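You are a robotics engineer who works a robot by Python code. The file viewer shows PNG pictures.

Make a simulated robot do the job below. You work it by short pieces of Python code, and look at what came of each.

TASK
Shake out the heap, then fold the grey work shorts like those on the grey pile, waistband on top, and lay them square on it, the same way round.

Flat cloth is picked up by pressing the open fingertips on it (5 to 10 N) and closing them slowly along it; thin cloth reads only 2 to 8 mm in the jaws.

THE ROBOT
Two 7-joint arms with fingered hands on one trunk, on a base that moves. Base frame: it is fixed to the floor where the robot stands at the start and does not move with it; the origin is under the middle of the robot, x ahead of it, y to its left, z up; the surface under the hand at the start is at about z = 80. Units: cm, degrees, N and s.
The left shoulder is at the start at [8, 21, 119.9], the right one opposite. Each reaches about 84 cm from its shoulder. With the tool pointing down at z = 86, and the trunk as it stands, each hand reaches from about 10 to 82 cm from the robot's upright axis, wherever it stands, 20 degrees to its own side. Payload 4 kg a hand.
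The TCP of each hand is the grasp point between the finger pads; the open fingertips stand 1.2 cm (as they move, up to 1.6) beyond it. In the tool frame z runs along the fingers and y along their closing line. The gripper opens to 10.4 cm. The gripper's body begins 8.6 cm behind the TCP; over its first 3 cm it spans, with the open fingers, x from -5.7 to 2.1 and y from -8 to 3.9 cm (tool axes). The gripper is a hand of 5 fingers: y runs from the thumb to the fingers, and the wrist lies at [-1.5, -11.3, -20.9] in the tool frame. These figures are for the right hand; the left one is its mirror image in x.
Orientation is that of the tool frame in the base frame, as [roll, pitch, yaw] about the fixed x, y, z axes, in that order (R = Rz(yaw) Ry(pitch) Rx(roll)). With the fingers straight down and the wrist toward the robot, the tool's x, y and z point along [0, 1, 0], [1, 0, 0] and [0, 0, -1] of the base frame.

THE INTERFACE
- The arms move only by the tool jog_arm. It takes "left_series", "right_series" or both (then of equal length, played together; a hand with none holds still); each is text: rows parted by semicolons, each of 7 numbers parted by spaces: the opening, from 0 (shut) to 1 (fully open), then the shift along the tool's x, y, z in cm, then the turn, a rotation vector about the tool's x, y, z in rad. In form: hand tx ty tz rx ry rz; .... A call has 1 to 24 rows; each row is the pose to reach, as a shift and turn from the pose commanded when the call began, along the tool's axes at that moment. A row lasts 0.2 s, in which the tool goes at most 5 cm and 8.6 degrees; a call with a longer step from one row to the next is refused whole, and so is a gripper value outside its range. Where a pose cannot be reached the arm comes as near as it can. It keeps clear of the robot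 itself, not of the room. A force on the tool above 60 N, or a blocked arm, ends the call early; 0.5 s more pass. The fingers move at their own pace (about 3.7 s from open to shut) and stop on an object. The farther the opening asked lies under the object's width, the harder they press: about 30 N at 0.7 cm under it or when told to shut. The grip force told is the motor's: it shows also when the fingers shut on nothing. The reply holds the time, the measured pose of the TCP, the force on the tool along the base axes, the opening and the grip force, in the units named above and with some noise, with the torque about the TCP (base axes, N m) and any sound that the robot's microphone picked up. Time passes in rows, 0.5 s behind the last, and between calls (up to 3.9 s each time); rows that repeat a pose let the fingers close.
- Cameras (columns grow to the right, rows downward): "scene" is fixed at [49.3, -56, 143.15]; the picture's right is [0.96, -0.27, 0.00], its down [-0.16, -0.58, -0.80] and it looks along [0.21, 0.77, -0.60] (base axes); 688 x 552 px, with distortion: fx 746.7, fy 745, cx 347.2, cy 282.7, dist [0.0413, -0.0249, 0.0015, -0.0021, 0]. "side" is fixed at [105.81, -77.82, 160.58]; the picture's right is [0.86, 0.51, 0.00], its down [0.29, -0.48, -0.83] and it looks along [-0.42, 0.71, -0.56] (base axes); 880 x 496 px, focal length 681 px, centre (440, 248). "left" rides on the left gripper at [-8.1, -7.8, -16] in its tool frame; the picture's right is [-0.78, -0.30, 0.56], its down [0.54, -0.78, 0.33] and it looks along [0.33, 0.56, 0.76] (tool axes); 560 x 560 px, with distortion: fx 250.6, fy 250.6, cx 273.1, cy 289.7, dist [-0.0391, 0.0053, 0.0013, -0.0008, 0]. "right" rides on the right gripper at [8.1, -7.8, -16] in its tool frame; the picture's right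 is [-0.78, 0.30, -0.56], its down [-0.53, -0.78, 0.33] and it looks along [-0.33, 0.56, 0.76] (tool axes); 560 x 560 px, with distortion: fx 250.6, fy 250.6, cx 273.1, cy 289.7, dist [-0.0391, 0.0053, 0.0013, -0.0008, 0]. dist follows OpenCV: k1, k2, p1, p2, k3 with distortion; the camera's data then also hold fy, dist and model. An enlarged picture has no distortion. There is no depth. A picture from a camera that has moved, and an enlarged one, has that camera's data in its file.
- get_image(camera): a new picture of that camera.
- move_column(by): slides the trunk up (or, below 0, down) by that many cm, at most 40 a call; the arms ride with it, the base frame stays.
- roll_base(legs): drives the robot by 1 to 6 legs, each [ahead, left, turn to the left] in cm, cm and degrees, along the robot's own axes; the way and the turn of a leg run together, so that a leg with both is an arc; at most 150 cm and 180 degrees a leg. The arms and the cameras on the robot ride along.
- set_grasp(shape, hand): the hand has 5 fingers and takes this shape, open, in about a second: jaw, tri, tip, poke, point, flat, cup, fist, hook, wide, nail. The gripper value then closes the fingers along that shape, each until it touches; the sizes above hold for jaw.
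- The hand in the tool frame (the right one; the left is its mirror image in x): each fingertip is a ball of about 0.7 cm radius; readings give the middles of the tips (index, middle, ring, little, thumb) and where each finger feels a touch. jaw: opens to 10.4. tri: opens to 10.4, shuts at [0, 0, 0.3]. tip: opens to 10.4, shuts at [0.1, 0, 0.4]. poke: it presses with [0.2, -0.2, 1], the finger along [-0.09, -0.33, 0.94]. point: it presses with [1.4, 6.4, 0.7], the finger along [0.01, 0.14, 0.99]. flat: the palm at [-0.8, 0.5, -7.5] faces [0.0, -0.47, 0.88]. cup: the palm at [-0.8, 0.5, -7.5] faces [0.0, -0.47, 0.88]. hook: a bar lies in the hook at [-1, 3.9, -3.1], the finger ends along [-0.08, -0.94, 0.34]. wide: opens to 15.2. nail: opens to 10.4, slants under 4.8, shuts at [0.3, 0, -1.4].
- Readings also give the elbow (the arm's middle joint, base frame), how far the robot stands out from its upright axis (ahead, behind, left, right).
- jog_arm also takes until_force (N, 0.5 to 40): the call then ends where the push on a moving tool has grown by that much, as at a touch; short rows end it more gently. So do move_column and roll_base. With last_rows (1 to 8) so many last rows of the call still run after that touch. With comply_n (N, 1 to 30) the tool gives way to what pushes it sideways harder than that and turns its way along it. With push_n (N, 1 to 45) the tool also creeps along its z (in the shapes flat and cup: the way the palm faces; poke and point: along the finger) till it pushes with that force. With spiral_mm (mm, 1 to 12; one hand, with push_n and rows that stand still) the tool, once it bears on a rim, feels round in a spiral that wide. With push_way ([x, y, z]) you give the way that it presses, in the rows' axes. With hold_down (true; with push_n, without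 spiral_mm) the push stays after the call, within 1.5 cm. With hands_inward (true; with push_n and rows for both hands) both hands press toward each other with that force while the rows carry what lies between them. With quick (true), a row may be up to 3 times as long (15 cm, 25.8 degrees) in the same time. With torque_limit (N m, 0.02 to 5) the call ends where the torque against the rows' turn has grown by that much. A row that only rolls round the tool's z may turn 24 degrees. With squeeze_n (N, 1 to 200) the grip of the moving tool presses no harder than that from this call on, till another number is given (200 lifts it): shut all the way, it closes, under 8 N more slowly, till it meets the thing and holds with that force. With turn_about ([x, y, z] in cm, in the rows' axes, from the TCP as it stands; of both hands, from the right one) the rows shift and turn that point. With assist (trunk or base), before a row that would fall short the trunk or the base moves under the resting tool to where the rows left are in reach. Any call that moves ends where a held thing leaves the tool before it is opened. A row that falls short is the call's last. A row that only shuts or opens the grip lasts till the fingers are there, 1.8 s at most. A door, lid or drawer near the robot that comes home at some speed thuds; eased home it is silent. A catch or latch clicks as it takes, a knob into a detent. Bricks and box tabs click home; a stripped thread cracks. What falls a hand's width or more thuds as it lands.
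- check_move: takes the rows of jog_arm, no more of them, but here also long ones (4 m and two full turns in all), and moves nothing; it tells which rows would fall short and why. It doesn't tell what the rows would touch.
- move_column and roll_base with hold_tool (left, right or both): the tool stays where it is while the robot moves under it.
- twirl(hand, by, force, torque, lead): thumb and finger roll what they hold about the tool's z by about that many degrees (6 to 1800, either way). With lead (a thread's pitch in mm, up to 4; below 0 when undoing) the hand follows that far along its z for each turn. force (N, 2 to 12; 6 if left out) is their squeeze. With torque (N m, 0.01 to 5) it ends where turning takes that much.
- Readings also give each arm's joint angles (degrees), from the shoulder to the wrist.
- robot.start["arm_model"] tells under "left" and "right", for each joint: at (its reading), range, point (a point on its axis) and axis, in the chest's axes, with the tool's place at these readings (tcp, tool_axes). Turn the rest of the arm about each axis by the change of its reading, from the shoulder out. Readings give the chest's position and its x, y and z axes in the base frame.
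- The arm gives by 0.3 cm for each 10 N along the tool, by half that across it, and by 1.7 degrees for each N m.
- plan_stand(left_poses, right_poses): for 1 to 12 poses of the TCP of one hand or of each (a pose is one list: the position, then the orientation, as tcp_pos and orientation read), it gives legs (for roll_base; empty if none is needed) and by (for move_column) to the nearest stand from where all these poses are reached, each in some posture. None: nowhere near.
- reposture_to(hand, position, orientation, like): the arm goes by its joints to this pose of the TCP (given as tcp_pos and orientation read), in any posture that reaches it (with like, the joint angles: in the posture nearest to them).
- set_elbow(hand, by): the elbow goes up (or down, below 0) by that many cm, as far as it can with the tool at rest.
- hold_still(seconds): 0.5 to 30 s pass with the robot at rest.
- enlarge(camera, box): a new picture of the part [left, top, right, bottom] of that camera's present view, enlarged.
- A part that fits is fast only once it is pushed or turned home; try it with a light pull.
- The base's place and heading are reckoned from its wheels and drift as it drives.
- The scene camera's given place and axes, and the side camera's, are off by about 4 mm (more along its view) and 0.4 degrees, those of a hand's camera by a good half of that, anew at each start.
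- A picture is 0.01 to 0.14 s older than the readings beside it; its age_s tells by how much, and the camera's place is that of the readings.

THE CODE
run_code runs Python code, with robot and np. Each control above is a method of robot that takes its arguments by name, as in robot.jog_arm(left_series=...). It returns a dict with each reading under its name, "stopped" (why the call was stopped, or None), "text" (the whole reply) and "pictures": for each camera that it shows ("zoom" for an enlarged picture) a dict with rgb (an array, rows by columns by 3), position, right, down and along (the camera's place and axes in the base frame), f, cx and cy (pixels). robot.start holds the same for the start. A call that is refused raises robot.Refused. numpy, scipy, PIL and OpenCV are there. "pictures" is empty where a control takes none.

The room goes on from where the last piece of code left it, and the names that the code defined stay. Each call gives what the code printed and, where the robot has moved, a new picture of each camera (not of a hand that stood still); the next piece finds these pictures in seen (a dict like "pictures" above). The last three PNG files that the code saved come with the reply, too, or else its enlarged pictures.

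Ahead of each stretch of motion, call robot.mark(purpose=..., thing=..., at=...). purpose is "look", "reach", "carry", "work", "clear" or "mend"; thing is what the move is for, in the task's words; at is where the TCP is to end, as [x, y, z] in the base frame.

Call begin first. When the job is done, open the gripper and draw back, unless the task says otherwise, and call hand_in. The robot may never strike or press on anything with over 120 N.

Request:
begin()

```text
The code runs in /workdir/runs/start0.
time_s: 0.0
left_tcp_pos: [56.97, 16.21, 110.13]
left_orientation: [-179.9, 0.0, 90.1]
left_ft_force: [0.0, 0.0, 0.0]
left_ft_torque: [0.0, 0.0, 0.0]
left_finger_gap: 10.38
left_grasp_force: 0.0
left_shape: jaw
left_fingertips: [[-0.63, 5.75, 0.34], [1.07, 5.88, 0.48], [2.79, 5.92, 0.0], [4.26, 5.74, -1.92], [0.0, -5.93, 0.24]]
left_joint angles: [-4.8, 61.2, -0.3, 91.3, -3.1, -115.5, 2.9]
left_elbow: [33.2, 18.9, 103.7]
right_tcp_pos: [49.57, -23.25, 102.72]
right_orientation: [-179.8, -0.1, 89.9]
right_ft_force: [0.0, 0.0, 0.0]
right_ft_torque: [0.0, 0.0, 0.0]
right_finger_gap: 10.35
right_grasp_force: 0.1
right_shape: jaw
right_fingertips: [[0.6, 5.83, 0.28], [-1.07, 5.92, 0.36], [-2.82, 5.87, 0.0], [-4.33, 5.69, -1.86], [0.0, -5.85, 0.16]]
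right_joint angles: [17.0, 42.3, -11.9, 111.6, 12.5, -115.4, 3.9]
right_elbow: [25.8, -26.9, 96.4]
trunk travel left (down, up): [-57.4, 26.6]
robot x, y, heading: [0.14, -0.17, 0.2]
stands out: [65.0, 27.0, 28.0, 32.0]
chest position: [0.34, -0.04, 119.86]
chest axes: [[1.0, 0.0, -0.0029], [0.0, 1.0, 0.0003], [0.0029, -0.0003, 1.0]]
at 0 s; pictures: scene, right, left, side
```

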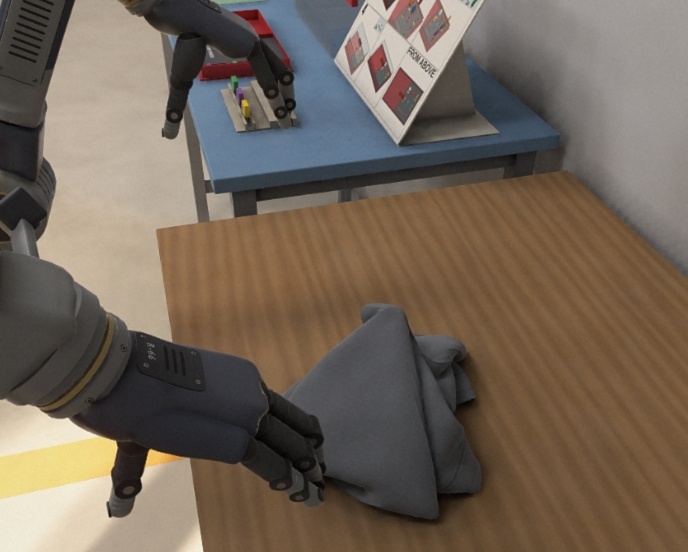

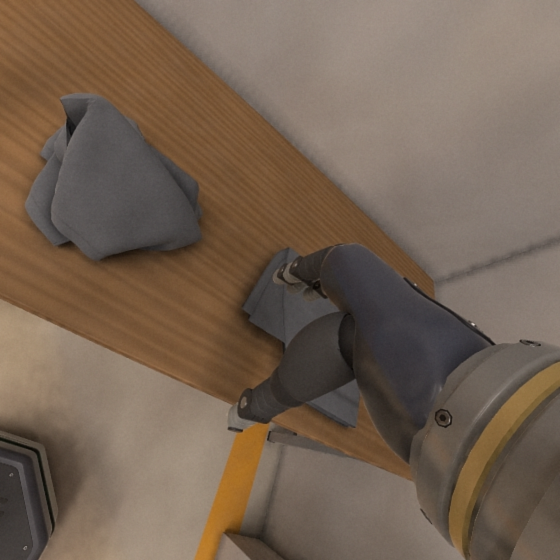

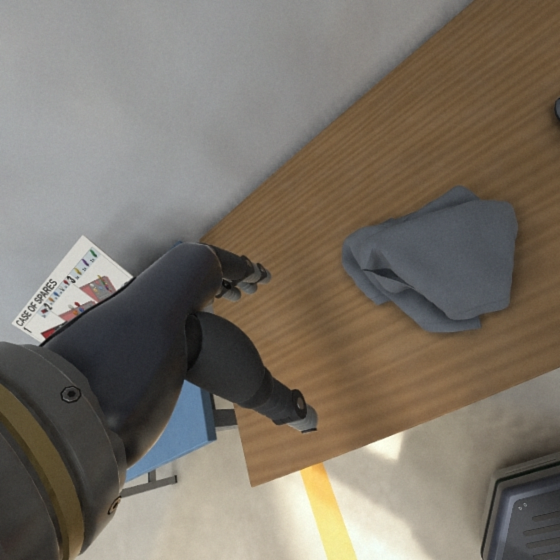

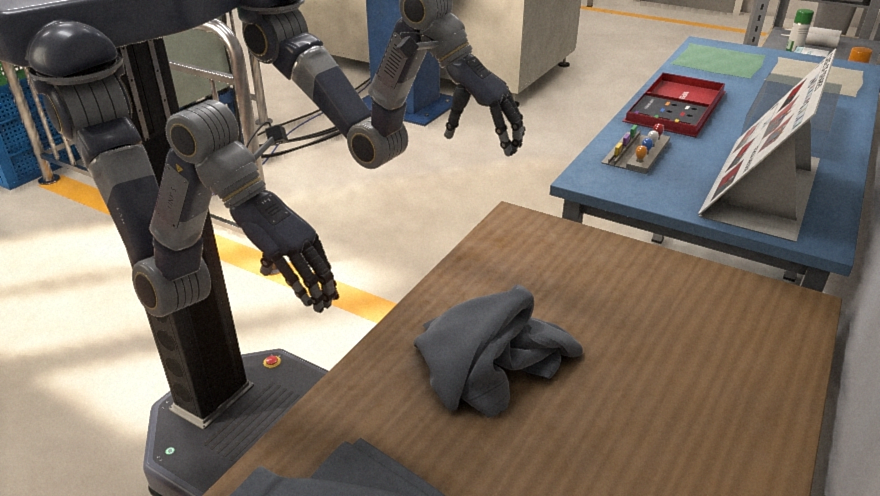

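```python
import numpy as np, cv2, json
from PIL import Image
print(robot.start.keys())
for k,v in robot.start['pictures'].items():
    print(k,{kk:(vv if kk!='rgb' else vv.shape) for kk,vv in v.items()})
print(robot.start['arm_model'])
r=robot.enlarge(camera='side',box=[380,250,620,450]); Image.fromarray(r['pictures']['zoom']['rgb']).save('a.png')
r=robot.enlarge(camera='right',box=[210,220,410,450]); Image.fromarray(r['pictures']['zoom']['rgb']).save('b.png')
r=robot.enlarge(camera='side',box=[190,400,490,496]); Image.fromarray(r['pictures']['zoom']['rgb']).save('c.png')
print({kk:(vv if kk!='rgb' else vv.shape) for kk,vv in r['pictures']['zoom'].items()})
```

```text
dict_keys(['stopped', 'text', 'time_s', 'left_tcp_pos', 'left_orientation', 'left_ft_force', 'left_ft_torque', 'left_finger_gap', 'left_grasp_force', 'left_shape', 'left_fingertips', 'left_joint angles', 'left_elbow', 'right_tcp_pos', 'right_orientation', 'right_ft_force', 'right_ft_torque', 'right_finger_gap', 'right_grasp_force', 'right_shape', 'right_fingertips', 'right_joint angles', 'right_elbow', 'trunk travel left (down, up)', 'robot x, y, heading', 'stands out', 'chest position', 'chest axes', 'pictures', 'arm_model'])
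scene {'position': array([ 49.3 , -56.  , 143.15]), 'right': array([ 0.964 , -0.2658,  0.    ]), 'down': array([-0.16  , -0.5801, -0.7987]), 'along': array([ 0.2123,  0.7699, -0.6018]), 'f': 746.7, 'cx': 347.2, 'cy': 282.7, 'fy': 745.0, 'dist': array([ 0.0413, -0.0249,  0.0015, -0.0021,  0.    ]), 'model': 'radial', 'age_s': 0.098, 'rgb': (552, 688, 3)}
right {'position': array([ 41.79, -15.22, 118.87]), 'right': array([ 0.2966, -0.7769,  0.5554]), 'down': array([-0.7792, -0.5331, -0.3296]), 'along': array([ 0.5521, -0.335 , -0.7635]), 'f': 250.6, 'cx': 273.1, 'cy': 289.7, 'fy': 250.6, 'dist': array([-0.0391,  0.0053,  0.0013, -0.0008,  0.    ]), 'model': 'radial', 'age_s': 0.1, 'rgb': (560, 560, 3)}
left {'position': array([ 49.16,   8.15, 126.05]), 'right': array([-0.2956, -0.7769, -0.5559]), 'down': array([-0.778 ,  0.5335, -0.3318]), 'along': array([ 0.5544,  0.3343, -0.7622]), 'f': 250.6, 'cx': 273.1, 'cy': 289.7, 'fy': 250.6, 'dist': array([-0.0391,  0.0053,  0.0013, -0.0008,  0.    ]), 'model': 'radial', 'age_s': 0.084, 'rgb': (560, 560, 3)}
side {'position': array([105.81, -77.82, 160.58]), 'right': array([0.8589, 0.5122, 0.    ]), 'down': array([ 0.2893, -0.485 , -0.8253]), 'along': array([-0.4227,  0.7088, -0.5647]), 'f': 681.4, 'cx': 440.0, 'cy': 248.0, 'age_s': 0.095, 'rgb': (496, 880, 3)}
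{'left': {'at': [-4.77, 61.21, -0.34, 91.3, -3.09, -115.5, 2.85], 'range': [[-107.0, 107.0], [-66.0, 124.0], [-147.0, 147.0], [2.0, 147.0], [-164.0, 164.0], [-115.0, 115.0], [-172.0, 172.0]], 'point': [[7.63, 21.04, 7.03], [7.65, 21.04, 0.03], [15.52, 20.38, -4.28], [32.94, 18.94, -16.1], [35.55, 18.66, -6.65], [44.87, 17.76, 11.47], [49.11, 17.77, 5.9]], 'axis': [[-0.0029, 0.0003, 1.0], [-0.0832, -0.9965, 0.0], [-0.8748, 0.073, 0.479], [-0.086, -0.9963, -0.0052], [-0.4568, 0.0441, -0.8885], [-0.0382, -0.9988, -0.0299], [-0.6055, -0.0006, 0.7958]], 'slides': [False, False, False, False, False, False, False], 'tcp': [56.32, 16.27, -9.4], 'tool_axes': [[-0.0014, 1.0, -0.0003], [1.0, 0.0014, 0.0047], [0.0047, -0.0002, -1.0]]}, 'right': {'at': [16.97, 42.34, -11.88, 111.58, 12.45, -115.42, 3.88], 'range': [[-107.0, 107.0], [-66.0, 124.0], [-147.0, 147.0], [2.0, 147.0], [-164.0, 164.0], [-115.0, 115.0], [-172.0, 172.0]], 'point': [[7.63, -20.96, 7.04], [7.65, -20.96, 0.04], [13.46, -22.74, -6.6], [25.54, -26.84, -23.4], [28.2, -25.89, -14.01], [37.57, -24.68, 4.07], [41.8, -24.69, -1.51]], 'axis': [[0.0029, -0.0003, -1.0], [-0.2919, -0.9564, -0.0006], [0.6464, -0.1968, -0.7372], [-0.1405, -0.9803, 0.1386], [0.4596, 0.0594, 0.8861], [0.0519, -0.9979, 0.04], [0.6035, -0.0005, -0.7974]], 'slides': [False, False, False, False, False, False, False], 'tcp': [48.97, -23.19, -16.83], 'tool_axes': [[0.002, 1.0, 0.0009], [1.0, -0.002, 0.0021], [0.0021, 0.0009, -1.0]]}}
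{'position': array([105.81, -77.82, 160.58]), 'right': array([0.8589, 0.5122, 0.    ]), 'down': array([ 0.2893, -0.485 , -0.8253]), 'along': array([-0.4227,  0.7088, -0.5647]), 'f': 1998.7, 'cx': 733.3, 'cy': -231.5, 'age_s': 0.095, 'rgb': (496, 880, 3)}
at 0 s; pictures: a.png, b.png, c.png
```

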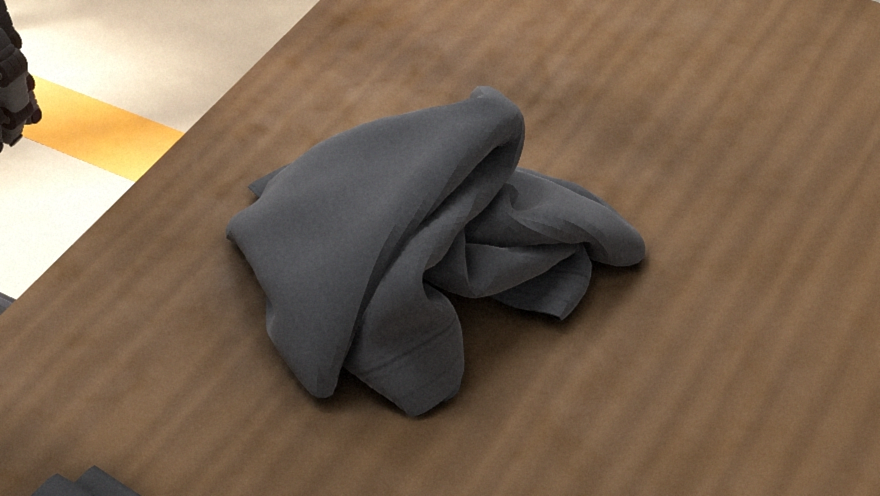

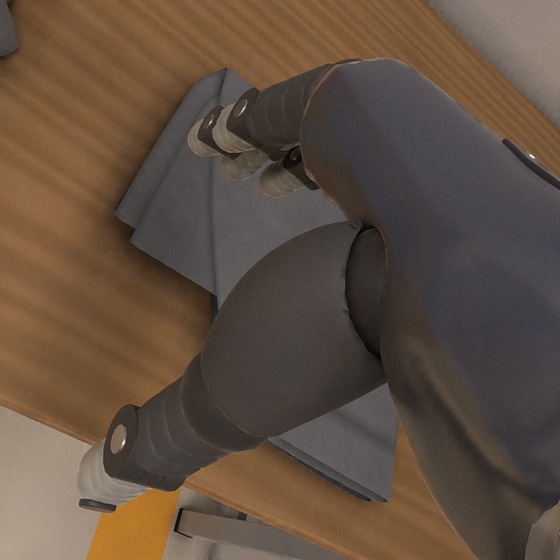

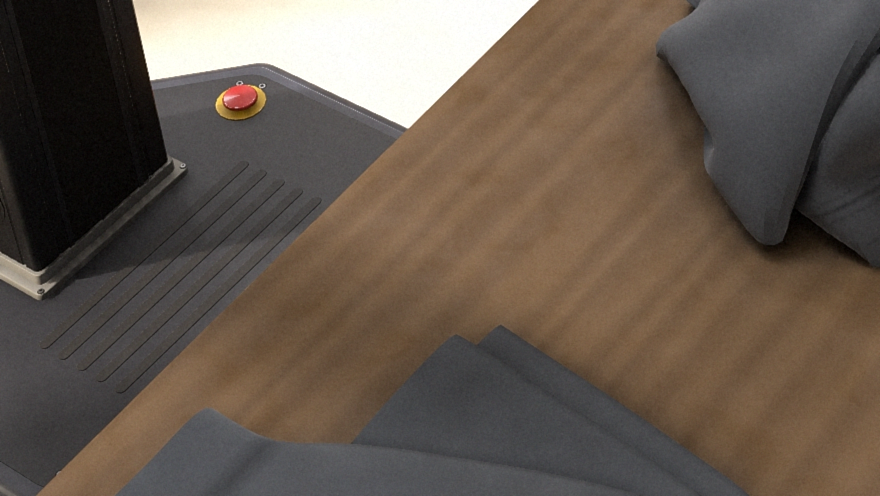

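```python
from scipy.spatial.transform import Rotation as Rot
def proj(cam,P):
    P=np.asarray(P,float); d=P-np.asarray(cam['position'])
    z=d@np.asarray(cam['along']); x=d@np.asarray(cam['right'])/z; y=d@np.asarray(cam['down'])/z
    if 'dist' in cam and cam['dist'] is not None:
        k1,k2,p1,p2,k3=cam['dist']; r2=x*x+y*y; s=1+k1*r2+k2*r2**2+k3*r2**3
        x,y=x*s+2*p1*x*y+p2*(r2+2*x*x), y*s+p1*(r2+2*y*y)+2*p2*x*y
    u=cam['f']*x+cam['cx']; v=cam.get('fy',cam['f'])*y+cam['cy']
    u=np.where(z>0,u,-1e4)
    return np.stack([u,v],-1)
def ray(cam,u,v):
    K=np.array([[cam['f'],0,cam['cx']],[0,cam.get('fy',cam['f']),cam['cy']],[0,0,1]])
    D=np.array(cam['dist']) if cam.get('dist') is not None else np.zeros(5)
    x,y=cv2.undistortPoints(np.array([[[u,v]]],float),K,D)[0,0]
    d=x*np.asarray(cam['right'])+y*np.asarray(cam['down'])+np.asarray(cam['along'])
    return np.asarray(cam['position'],float),d/np.linalg.norm(d)
def onz(cam,u,v,z=80):
    o,d=ray(cam,u,v); return o+d*(z-o[2])/d[2]
def tri(*obs):
    A=np.zeros((3,3));b=np.zeros(3);L=[]
    for cam,u,v in obs:
        o,d=ray(cam,u,v);M=np.eye(3)-np.outer(d,d);A+=M;b+=M@o;L.append((o,M))
    p=np.linalg.solve(A,b)
    return p.round(2),[round(float(np.linalg.norm(M@(p-o))),2) for o,M in L]
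def top(cam,z=80,xr=(30,110),yr=(-85,50),s=7,grid=True,gain=1.0):
    # picture: up = +x, left = +y
    xs=xr[1]-(np.arange(int((xr[1]-xr[0])*s))+.5)/s; ys=yr[1]-(np.arange(int((yr[1]-yr[0])*s))+.5)/s
    X,Y=np.meshgrid(xs,ys,indexing='ij'); uv=proj(cam,np.stack([X,Y,np.full_like(X,z)],-1)).astype(np.float32)
    im=cv2.remap(np.ascontiguousarray(cam['rgb']),uv[...,0],uv[...,1],cv2.INTER_CUBIC)
    im=np.clip(im.astype(float)*gain,0,255).astype(np.uint8)
    if grid:
        ov=im.copy()
        for x in range(int(np.ceil(xr[0]/10)*10),int(xr[1])+1,10):
            r=int((xr[1]-x)*s); cv2.line(ov,(0,r),(im.shape[1],r),(255,255,0),1); cv2.putText(im,str(x),(2,r-2),0,.4,(0,255,255),1);cv2.putText(ov,str(x),(2,r-2),0,.4,(0,255,255),1)
        for y in range(int(np.ceil(yr[0]/10)*10),int(yr[1])+1,10):
            c=int((yr[1]-y)*s); cv2.line(ov,(c,0),(c,im.shape[0]),(255,255,0),1); cv2.putText(im,str(y),(c+2,12),0,.4,(0,255,255),1);cv2.putText(ov,str(y),(c+2,12),0,.4,(0,255,255),1)
        im=cv2.addWeighted(im,.75,ov,.25,0)
    return im
def save(im,n): Image.fromarray(im).save(n)
S0=robot.start['pictures']
save(top(S0['side']),'a.png');save(top(S0['right']),'b.png');save(top(S0['left']),'c.png')
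print('table corner near-left',tri((S0['scene'],157,229),(S0['side'],502,202),(S0['left'],251,487)))
print('table corner far-left',tri((S0['scene'],566,170),(S0['side'],840,295)))
```

```text
table corner near-left (array([46.98, 49.01, 78.29]), [0.21, 0.35, 0.19])
table corner far-left (array([119.08,  49.3 ,  78.89]), [0.61, 0.61])
at 0 s; pictures: a.png, b.png, c.png
```

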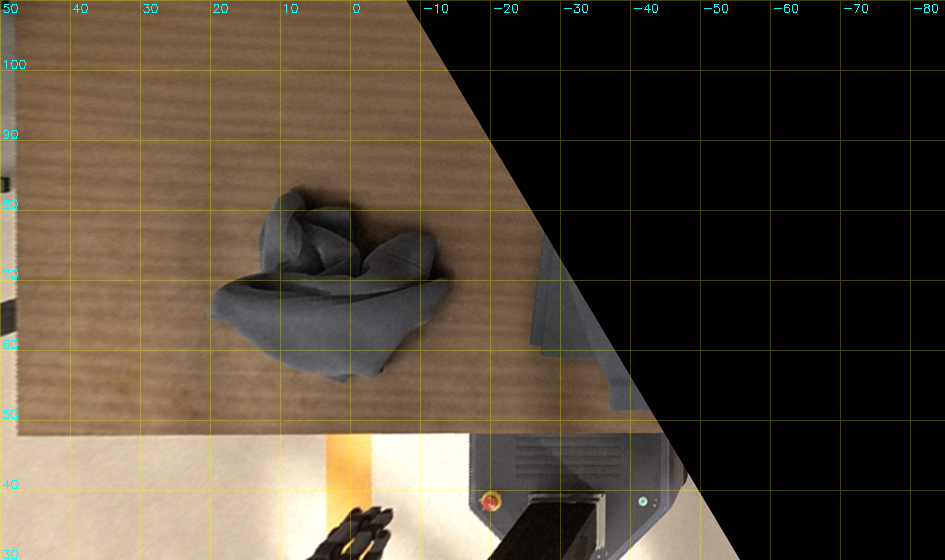

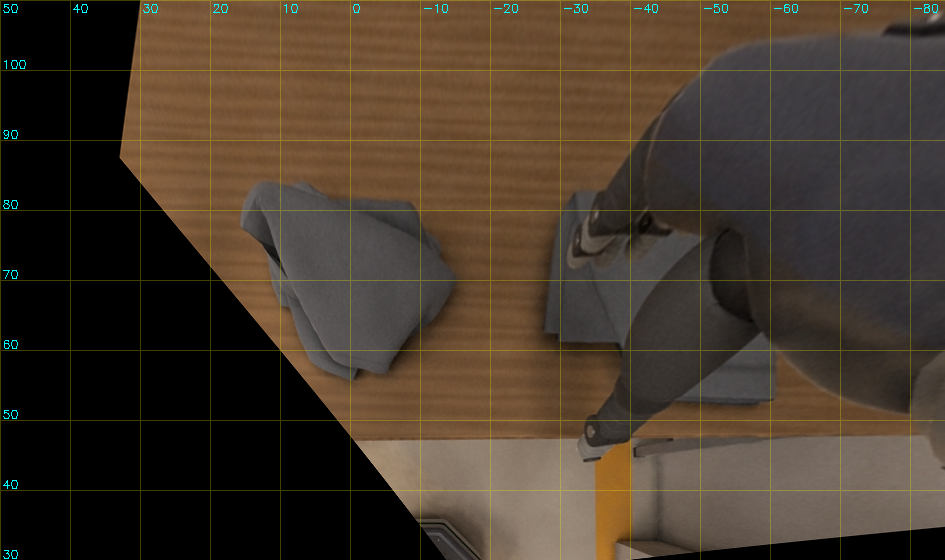

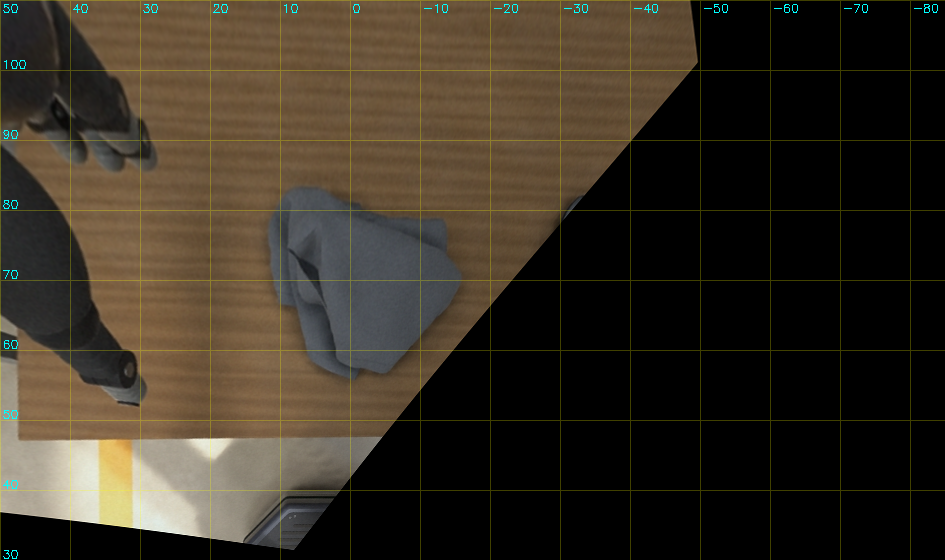

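```python
def zoom(camera,box,name=None,gain=1.0,gamma=1.0):
    r=robot.enlarge(camera=camera,box=[int(b) for b in box]); c=r['pictures']['zoom']
    if name:
        im=np.clip(255*((c['rgb']/255.)**gamma)*gain,0,255).astype(np.uint8); save(im,name)
    return c
Z1=zoom('scene',[270,290,510,530],'a.png',1.6)
Z2=zoom('left',[335,165,525,355],'b.png',1.6)
Z3=zoom('right',[15,80,215,280],'c.png',1.6)
```

```text
at 0 s; pictures: a.png, b.png, c.png
```

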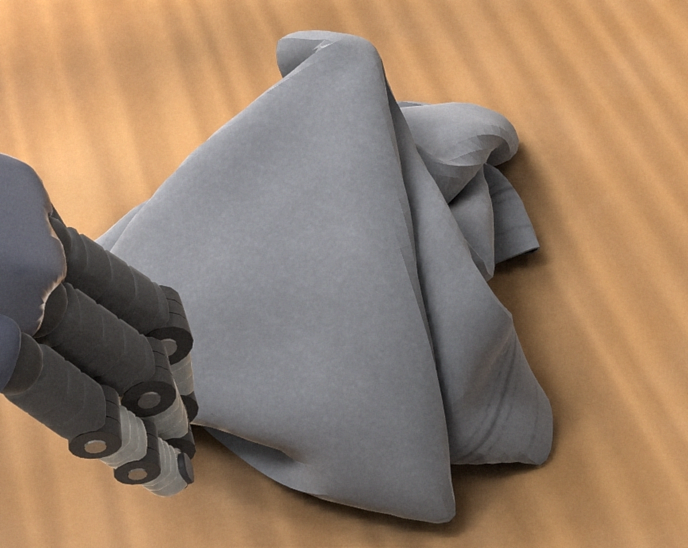

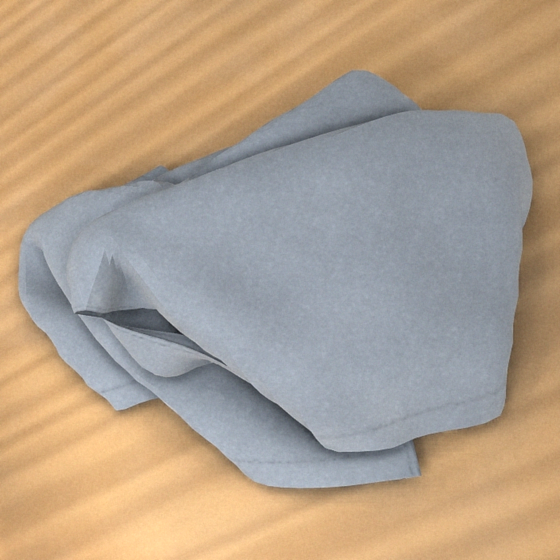

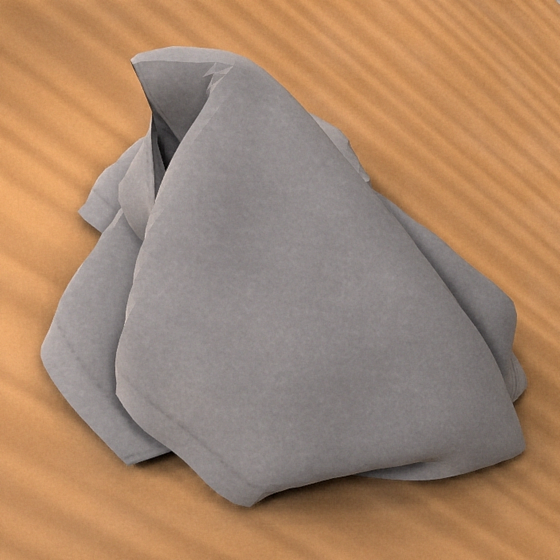

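```python
Z4=zoom('side',[440,320,600,425],'a.png',2.2)
Z5=zoom('scene',[400,320,515,420],'b.png',2.0)
Z6=zoom('scene',[400,420,515,530],'c.png',2.0)
```

```text
at 0 s; pictures: a.png, b.png, c.png
```

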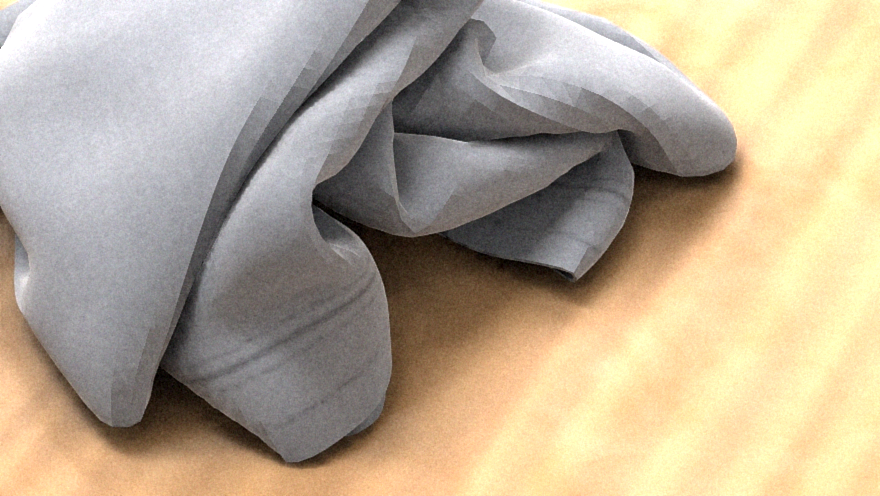

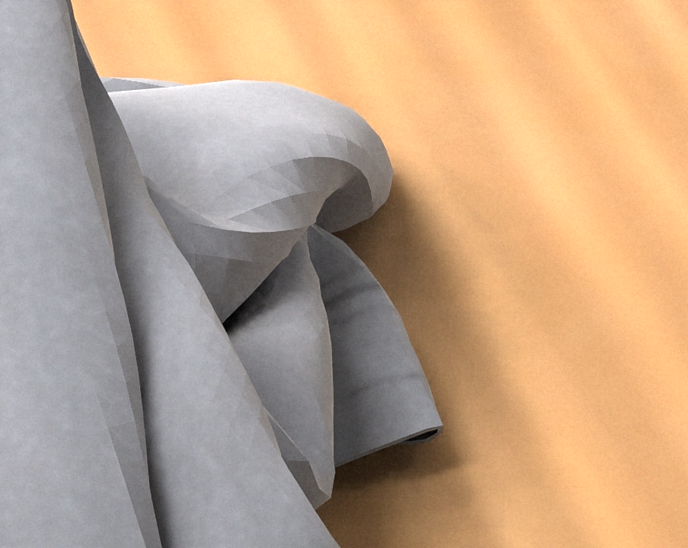

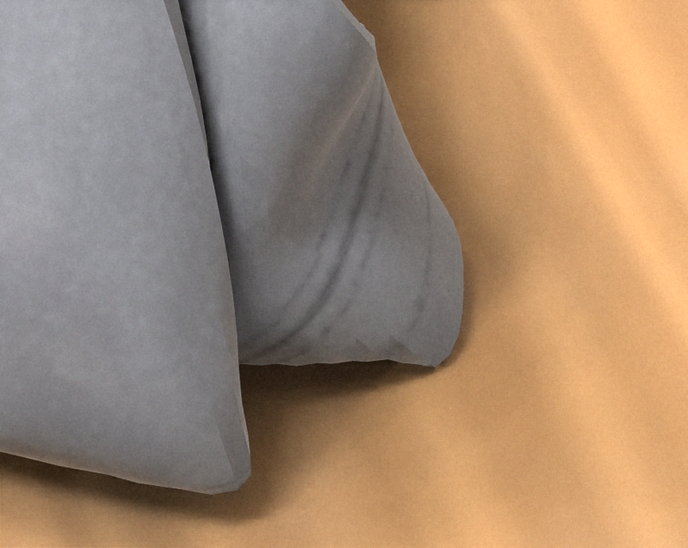

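```python
print('A corner',tri((Z4,290,462),(Z6,438,367)))
print('A stitch at side',tri((Z4,192,386),(Z6,262,363)))
print('A band inner',tri((Z4,375,275),(Z6,381,90)))
print('B corner',tri((Z4,575,279),(Z5,441,429)))
print('fold tip',tri((Z4,125,425),(Z6,235,490)))
print('mid fold',tri((Z4,412,235),(Z5,328,500)))
print('far knuckle',tri((Z4,735,150),(Z5,390,175)))
print('peak tip',tri((Z2,75,313),(Z3,131,62)))
print('hem lower corner',tri((Z2,420,476),(Z3,131,464)))
print('hem upper corner',tri((Z2,503,412),(Z3,250,506)))
print('left corner',tri((Z2,118,410),(Z3,79,212)))
```

```text
A corner (array([ 75.22, -12.27,  79.19]), [0.31, 0.31])
A stitch at side (array([ 71.35, -11.97,  80.32]), [0.33, 0.33])
A band inner (array([75.48, -7.5 , 83.13]), [0.79, 0.79])
B corner (array([80.16, -0.35, 79.87]), [0.22, 0.22])
fold tip (array([ 69.99, -14.13,  79.64]), [0.41, 0.41])
mid fold (array([75.64, -4.39, 83.1 ]), [0.23, 0.23])
far knuckle (array([82.55,  8.27, 79.6 ]), [0.65, 0.65])
peak tip (array([69.75,  8.77, 88.37]), [0.02, 0.02])
hem lower corner (array([55.61, -0.6 , 80.3 ]), [0.04, 0.04])
hem upper corner (array([56.86, -5.48, 79.77]), [0.12, 0.12])
left corner (array([66.61, 10.06, 79.82]), [0.02, 0.02])
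at 0 s; pictures: none, as the robot has not moved
```

```python
print('leg foot',onz(S0['right'],270,436,0), 'far right corner',onz(S0['right'],435,283,79.3))
print('edge',onz(S0['right'],410,477,79.3),onz(S0['right'],0,298,79.3))
def RR(rpy): return Rot.from_euler('xyz',rpy,degrees=True)
def down(yaw,lean=0,side=0):
    # fingers down; yaw 90 = wrist to robot. lean>0: fingers tilt toward tool +y; side>0: fingers tilt toward tool +x
    return RR([180,0,yaw])*Rot.from_rotvec([-np.radians(lean),0,0])*Rot.from_rotvec([0,np.radians(side),0])
CAMT={}
for h in ('left','right'):
    R=RR(robot.start[h+'_orientation']);p=np.array(robot.start[h+'_tcp_pos']);c=S0[h]
    CAMT[h]={k:R.inv().apply(c[k]) for k in ('right','down','along')}; CAMT[h]['position']=R.inv().apply(c['position']-p)
def handcam(h,p,R):
    c=dict(S0[h]); 
    for k in ('right','down','along'): c[k]=R.apply(CAMT[h][k])
    c['position']=np.array(p)+R.apply(CAMT[h]['position']); return c
def preview(h,p,R,polys,name):
    c=handcam(h,p,R); im=S0[h]['rgb'].copy()
    for P in polys:
        uv=proj(c,np.array(P,float)); cv2.polylines(im,[uv.astype(np.int32)],True,(255,0,0),2)
    return im,c['position']
pile=[[52,-37,82],[61,-26,82],[82,-29,82],[80,-61,82],[52,-61,82]]
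ims=[]
for p,R in [((62,-48,112),down(60,20,-10)),((60,-50,115),down(70,0,-30)),((55,-45,112),down(35,0,0)),((66,-55,114),down(90,0,-35))]:
    im,cp=preview('right',p,R,[pile],''); print(cp.round(1)); ims.append(im)
save(np.vstack([np.hstack(ims[:2]),np.hstack(ims[2:])]),'a.png')
```

```text
leg foot [ 52.71570468 -94.08252405   0.        ] far right corner [119.97251886 -99.73903418  79.3       ]
edge [ 48.52963895 -81.74575771  79.3       ] [47.15460023 -0.32991656 79.3       ]
[ 56.7 -32.6 122.9]
[ 57.8 -33.2 124.9]
[ 57.1 -34.  128.1]
[ 58.1 -39.2 122.6]
at 0 s; pictures: a.png
```

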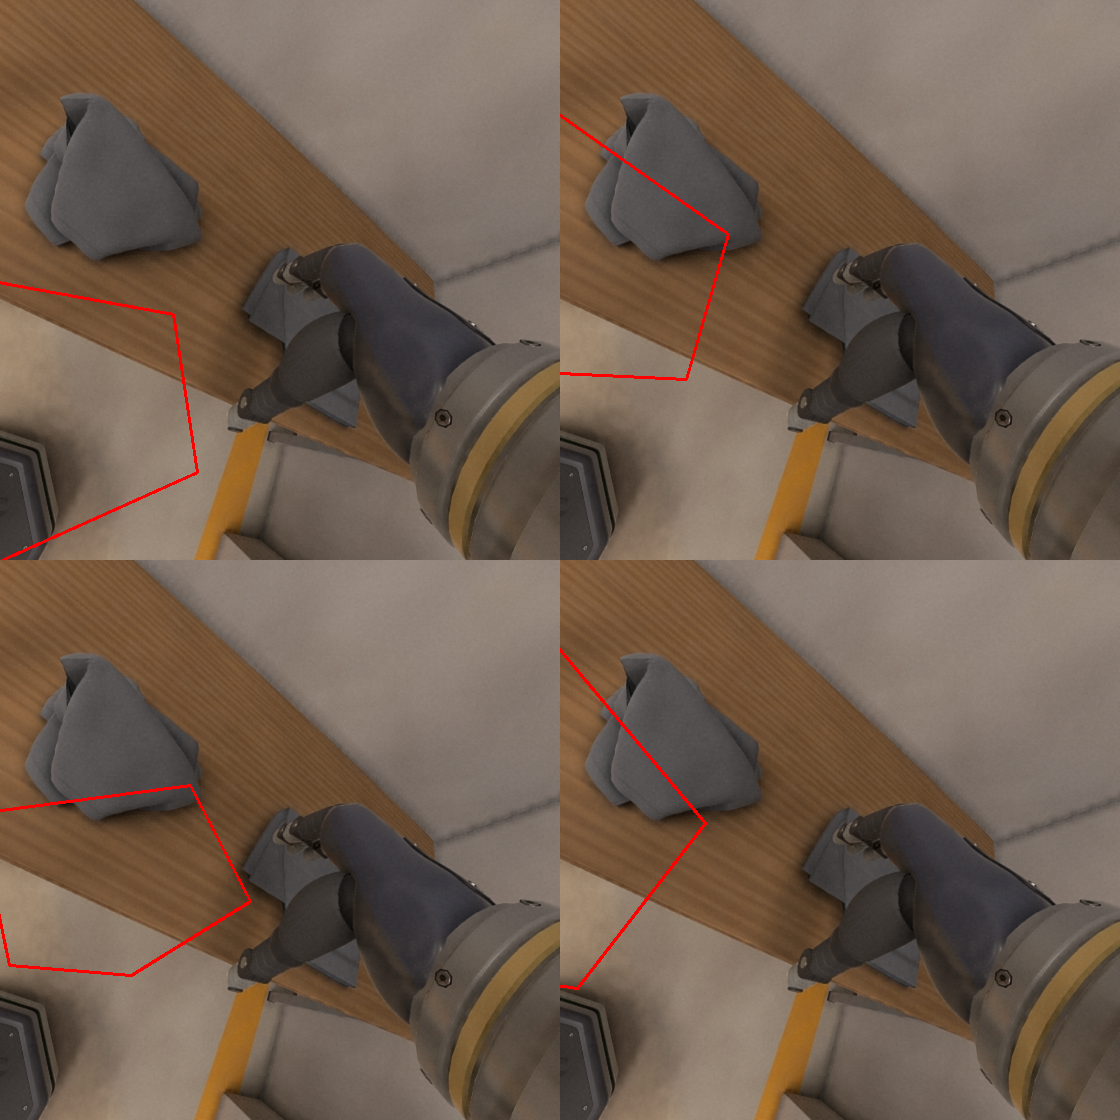

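```python
from scipy.spatial.transform import Slerp
from scipy.interpolate import PchipInterpolator, CubicSpline
LAST=dict(robot.start)
CMD={h:[np.array(LAST[h+'_tcp_pos'],float),RR(LAST[h+'_orientation']),1.0] for h in ('left','right')}
def sync(r,hands=('left','right')):
    for h in hands:
        CMD[h][0]=np.array(r[h+'_tcp_pos'],float); CMD[h][1]=RR(r[h+'_orientation'])
def rows_txt(h,poses,base=None):
    p0,R0=(CMD[h][:2] if base is None else base); out=[]
    for p,R,g in poses:
        t=R0.inv().apply(np.array(p,float)-p0); w=(R0.inv()*R).as_rotvec()
        out.append('%.3f %.3f %.3f %.3f %.4f %.4f %.4f'%(g,*t,*w))
    return '; '.join(out)
def path(h,wps,n=None,vmax=4.0,wmax=7.0,ease=True,start=None,ts=None):
    # wps: list of (p,R,g); smooth curve through them
    s=CMD[h] if start is None else start
    P=np.array([s[0]]+[np.array(w[0],float) for w in wps]); Rs=[s[1]]+[w[1] for w in wps]; G=np.array([s[2]]+[w[2] for w in wps])
    seg=[max(np.linalg.norm(P[i+1]-P[i])/vmax,np.degrees((Rs[i].inv()*Rs[i+1]).magnitude())/wmax,0.3) for i in range(len(wps))]
    T=np.concatenate([[0],np.cumsum(seg)]); tot=T[-1]; T=T/tot
    if ts is not None: T=np.array([0]+list(ts))
    if n is None: n=int(np.ceil(tot*1.2))+1
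    u=np.arange(1,n+1)/n
    if ease:
        a=min(0.25,2.0/n); v=1/(1-a)
        u=np.where(u<a,v*u*u/(2*a),np.where(u>1-a,1-v*(1-u)**2/(2*a),v*(u-a/2)))
    u=np.clip(u,0,1)
    f=PchipInterpolator(T,P,axis=0) if len(T)>2 else (lambda x:P[0]+(P[1]-P[0])*x)
    sl=Slerp(T,Rot.concatenate(Rs))
    return [(np.array(f(x)),sl(x),float(np.interp(x,T,G))) for x in u]
def brief(r,hands=('left','right')):
    print('t',r.get('time_s'),'stopped:',r['stopped'])
    for h in hands:
        if h+'_tcp_pos' in r:
            print(' ',h,r[h+'_tcp_pos'],r[h+'_orientation'],'F',r[h+'_ft_force'],'gap',r[h+'_finger_gap'],'grip',r[h+'_grasp_force'],'q',r[h+'_joint angles'])
def jog(L=None,Rr=None,check=False,verbose=False,**kw):
    global LAST
    a={}
    if L is not None: a['left_series']=rows_txt('left',L)
    if Rr is not None: a['right_series']=rows_txt('right',Rr)
    if check:
        r=robot.check_move(**a); print(r['text']); return r
    r=robot.jog_arm(**a,**kw); LAST=r
    for h,Q in (('left',L),('right',Rr)):
        if Q is None: continue
        CMD[h][2]=Q[-1][2]
        err=np.linalg.norm(np.array(r[h+'_tcp_pos'])-Q[-1][0]); ang=np.degrees((RR(r[h+'_orientation']).inv()*Q[-1][1]).magnitude())
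        if r['stopped'] or 'push_n' in kw or err>0.8 or ang>3: sync(r,[h])
        else: CMD[h][0]=np.array(Q[-1][0],float); CMD[h][1]=Q[-1][1]
    if verbose: print(r['text'])
    else: brief(r)
    return r
mask=np.zeros((560,560),np.uint8)
cv2.fillPoly(mask,[np.array([[268,262],[300,248],[345,232],[390,255],[490,335],[560,335],[560,560],[420,560],[405,470],[365,410],[345,385],[270,425],[228,438],[222,405],[270,370],[285,300]])],1)
dt=cv2.distanceTransform(1-mask,cv2.DIST_L2,3)
PP=np.array([[x,y,82] for x in np.linspace(50,83,6) for y in np.linspace(-63,-25,6)])
rng=np.random.default_rng(0);best=[]
for i in range(30000):
    p=np.array([rng.uniform(48,70),rng.uniform(-50,-20),rng.uniform(100,118)]);a=(rng.uniform(30,100),rng.uniform(0,35),rng.uniform(-35,10))
    R=down(*a);uv=proj(handcam('right',p,R),PP)
    if uv.min()<8 or uv.max()>552: continue
    if dt[uv[:,1].astype(int),uv[:,0].astype(int)].min()<5: continue
    cp=handcam('right',p,R)['position']
    cost=np.linalg.norm(p-CMD['right'][0])/5+np.degrees((CMD['right'][1].inv()*R).magnitude())/8.6+np.linalg.norm(cp[:2]-[66,-44])/6
    best.append((cost,p.round(0),np.round(a),cp.round(0)))
best.sort(key=lambda b:b[0])
for b in best[:8]: print(b)
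```

```text
(np.float64(10.965351770181798), array([ 49., -37., 113.]), array([ 80.,   3., -16.]), array([ 42., -23., 126.]))
(np.float64(11.015266883989353), array([ 50., -39., 110.]), array([ 93.,   1., -21.]), array([ 42., -26., 123.]))
(np.float64(11.216952724526156), array([ 54., -33., 106.]), array([ 70.,   2., -26.]), array([ 51., -17., 117.]))
(np.float64(11.248525018724337), array([ 53., -30., 107.]), array([ 71.,   4., -25.]), array([ 49., -13., 118.]))
(np.float64(11.383878534892254), array([ 51., -35., 107.]), array([ 62.,   0., -20.]), array([ 51., -20., 120.]))
(np.float64(11.440507742709627), array([ 50., -37., 114.]), array([65.,  6., -9.]), array([ 46., -24., 128.]))
(np.float64(11.45949858605529), array([ 50., -32., 115.]), array([ 76.,   3., -19.]), array([ 45., -18., 128.]))
(np.float64(11.513231056779283), array([ 53., -31., 108.]), array([ 66.,   3., -24.]), array([ 52., -15., 119.]))
at 0 s; pictures: none, as the robot has not moved
```

```python
p=(54,-37,112);R=down(66,6,-18)
uv=proj(handcam('right',p,R),PP);print(uv.min(0),uv.max(0),dt[uv[:,1].astype(int),uv[:,0].astype(int)].min())
Q=path('right',[(p,R,1.0)]);print(len(Q))
c=jog(Rr=Q,check=True)
print({k:v for k,v in c.items() if k!='text'})
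```

```text
[-19.75262491 159.8833634 ] [236.31158319 394.53727482] 0.0
7
every row is in reach
right fingertips at the last pose, as now bent (base frame): [[59.4, -38.9, 112.2], [58.8, -40.4, 112.7], [58.1, -41.7, 113.6], [57.3, -42.3, 115.8], [48.5, -34.6, 111.3]]
{'stopped': None, 'every row is in reach': '', 'right fingertips at the last pose, as now bent (base frame)': [[59.4, -38.9, 112.2], [58.8, -40.4, 112.7], [58.1, -41.7, 113.6], [57.3, -42.3, 115.8], [48.5, -34.6, 111.3]], 'pictures': {}}
at 0 s; pictures: scene, side
```

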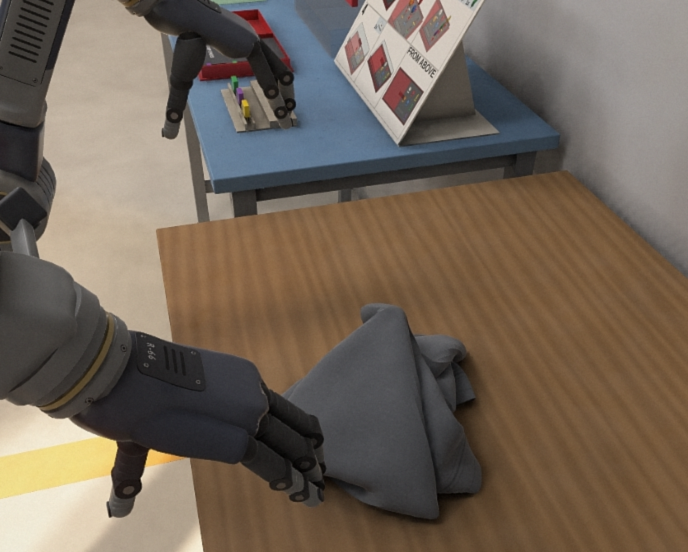

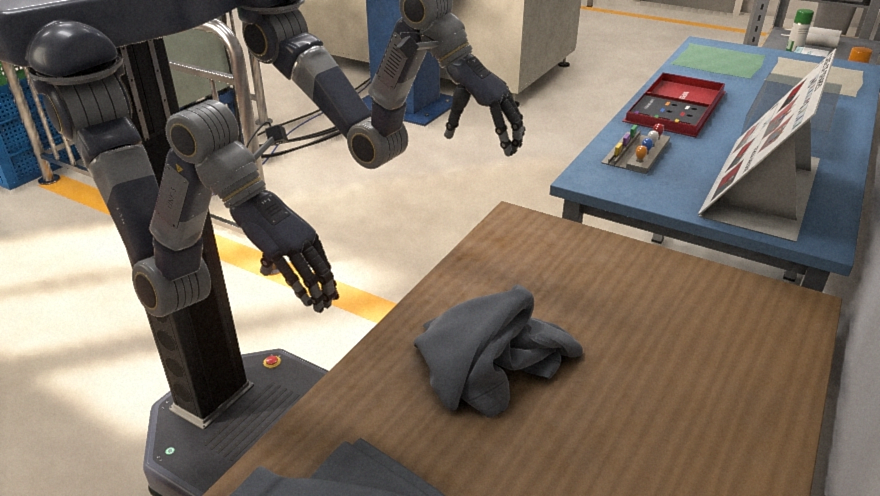

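```python
p=(51,-37,113);R=down(70,3,-16)
uv=proj(handcam('right',p,R),PP);print(uv.min(0),uv.max(0),dt[uv[:,1].astype(int),uv[:,0].astype(int)].min())
Q=path('right',[(p,R,1.0)])
robot.mark(purpose='look',thing='grey pile',at=list(p))
r=jog(Rr=Q)
P1=robot.get_image(camera='right')['pictures']['right']
u0=np.maximum(uv.min(0)-5,0);u1=uv.max(0)+5
ZP=zoom('right',[u0[0],u0[1],u1[0],u1[1]],'a.png',1.6)
save(top(ZP,82,(45,90),(-68,-20),18,gain=1.6),'b.png')
```

```text
[ 11.52041809 154.06360246] [250.55666531 374.34997962] 14.2337
t 2.0 stopped: None
  left [56.99, 16.14, 110.18] [-179.9, -0.1, 90.1] F [0.5, 0.2, -1.8] gap 10.38 grip 0.0 q [-4.8, 61.4, -0.4, 91.1, -3.1, -115.6, 2.9]
  right [51.02, -37.08, 112.98] [177.0, 16.2, 69.2] F [-0.7, 0.7, -2.5] gap 10.35 grip 0.0 q [49.3, 76.9, -46.1, 99.1, 32.8, -115.4, 26.7]
at 2 s; pictures: scene, right, side, a.png, b.png
```

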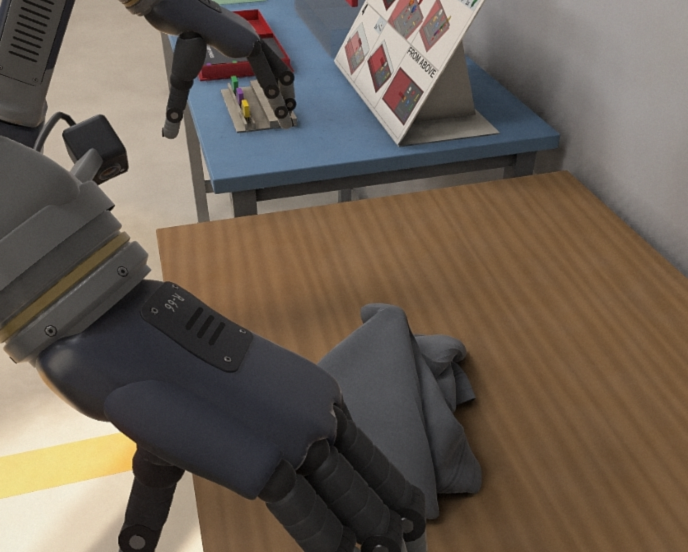

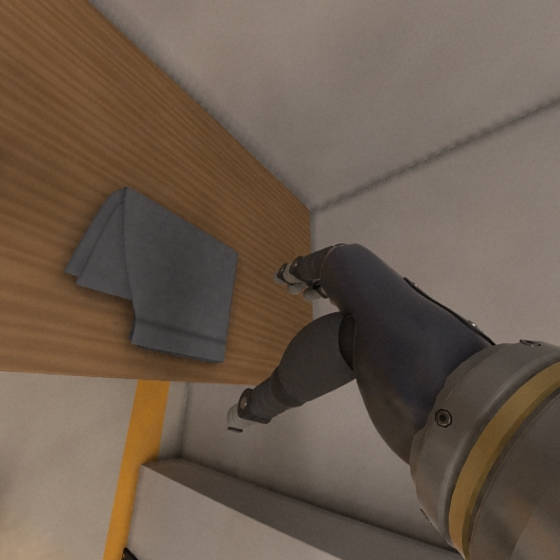

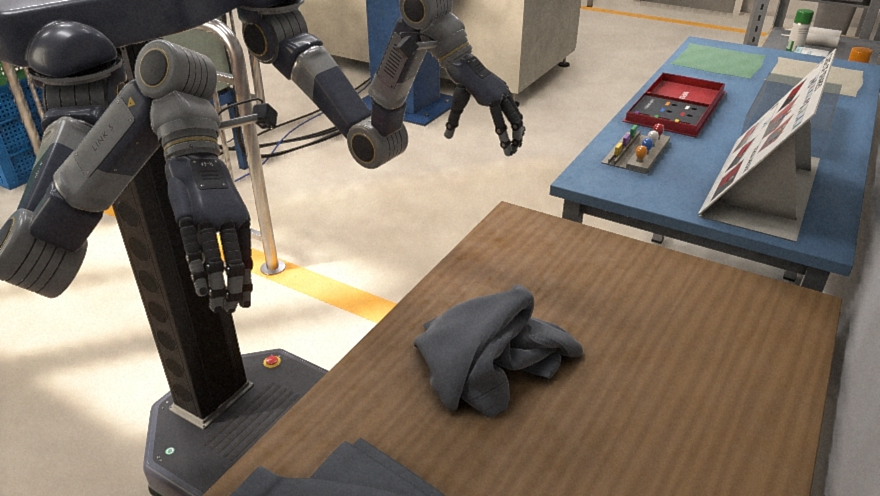

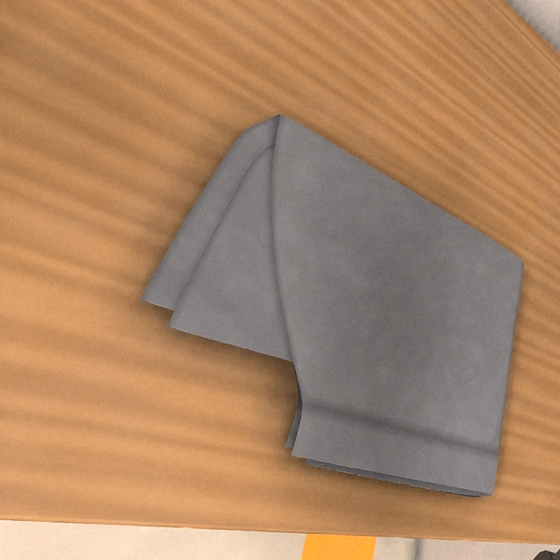

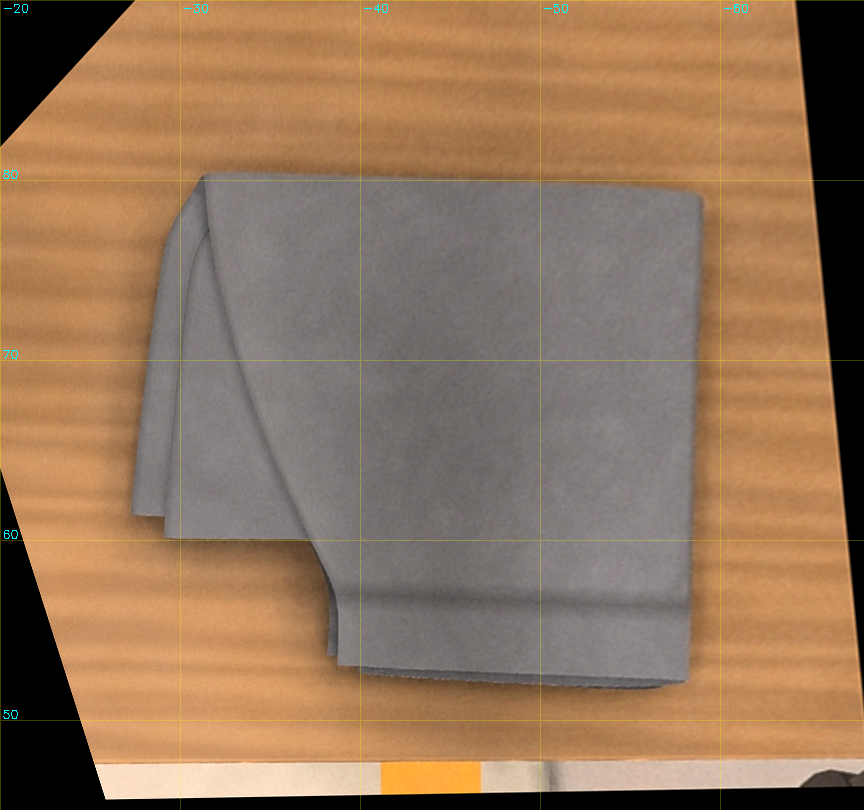

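```python
ZPa=zoom('right',[55,240,165,360],'a.png',1.8)
ZPb=zoom('right',[120,310,240,380],'b.png',1.8)
ZPc=zoom('side',[220,420,450,496],'c.png',2.0)
```

```text
at 2 s; pictures: a.png, b.png, c.png
```

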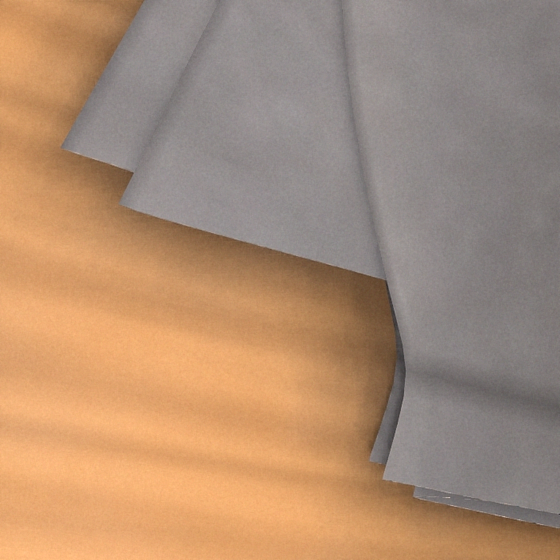

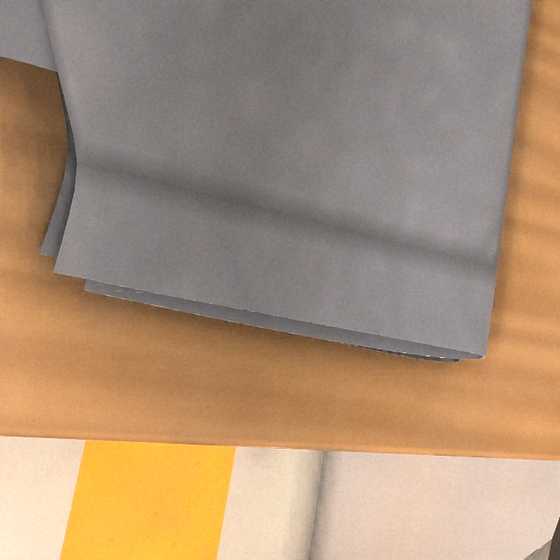

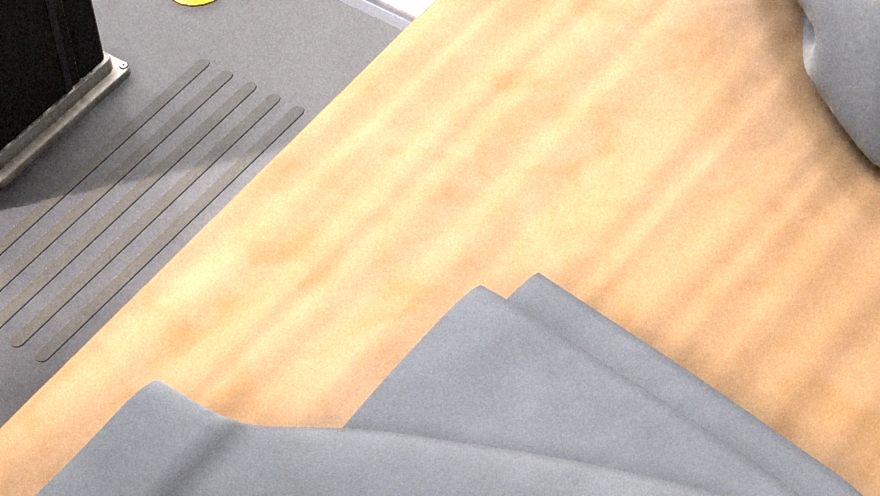

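```python
print('waist corner top',tri((ZPa,383,480),(ZPc,157,381)))
print('hem corner top',tri((ZPa,121,204),(ZPc,480,286)))
print('hem corner low',tri((ZPa,62,148),(ZPc,538,273)))
for n,(u,v) in dict(foldL=(279,115),foldR=(523,263),waistR=(493,495),waistL=(292,455),hemtop=(169,326),hemlow=(141,298)).items():
    print(n,[onz(ZP,u,v,z).round(1) for z in (81,82,83,84)])
print('fold L',tri((ZP,279,115),(S0['right'],290,248.5)))
print('waist R',tri((ZP,493,495),(S0['right'],356.5,425.5)))
```

```text
waist corner top (array([ 53.15, -38.46,  82.42]), [0.3, 0.3])
hem corner top (array([ 60.39, -28.91,  82.06]), [0.35, 0.35])
hem corner low (array([ 61.72, -27.09,  81.72]), [0.35, 0.35])
foldL [array([ 80.9, -31.5,  81. ]), array([ 80.1, -31.3,  82. ]), array([ 79.4, -31.1,  83. ]), array([ 78.6, -30.9,  84. ])]
foldR [array([ 79.6, -59.8,  81. ]), array([ 78.9, -59. ,  82. ]), array([ 78.2, -58.2,  83. ]), array([ 77.4, -57.3,  84. ])]
waistR [array([ 52.2, -59.1,  81. ]), array([ 52.1, -58.3,  82. ]), array([ 52. , -57.5,  83. ]), array([ 51.9, -56.7,  84. ])]
waistL [array([ 53.2, -39.2,  81. ]), array([ 53.1, -38.8,  82. ]), array([ 52.9, -38.5,  83. ]), array([ 52.8, -38.1,  84. ])]
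hemtop [array([ 60.5, -29.4,  81. ]), array([ 60.2, -29.2,  82. ]), array([ 59.9, -29.1,  83. ]), array([ 59.6, -28.9,  84. ])]
hemlow [array([ 61.8, -27.4,  81. ]), array([ 61.5, -27.3,  82. ]), array([ 61.2, -27.2,  83. ]), array([ 60.8, -27.1,  84. ])]
fold L (array([ 79.21, -31.13,  83.09]), [0.11, 0.11])
waist R (array([ 52.09, -56.86,  83.6 ]), [0.2, 0.2])
at 2 s; pictures: none, as the robot has not moved
```

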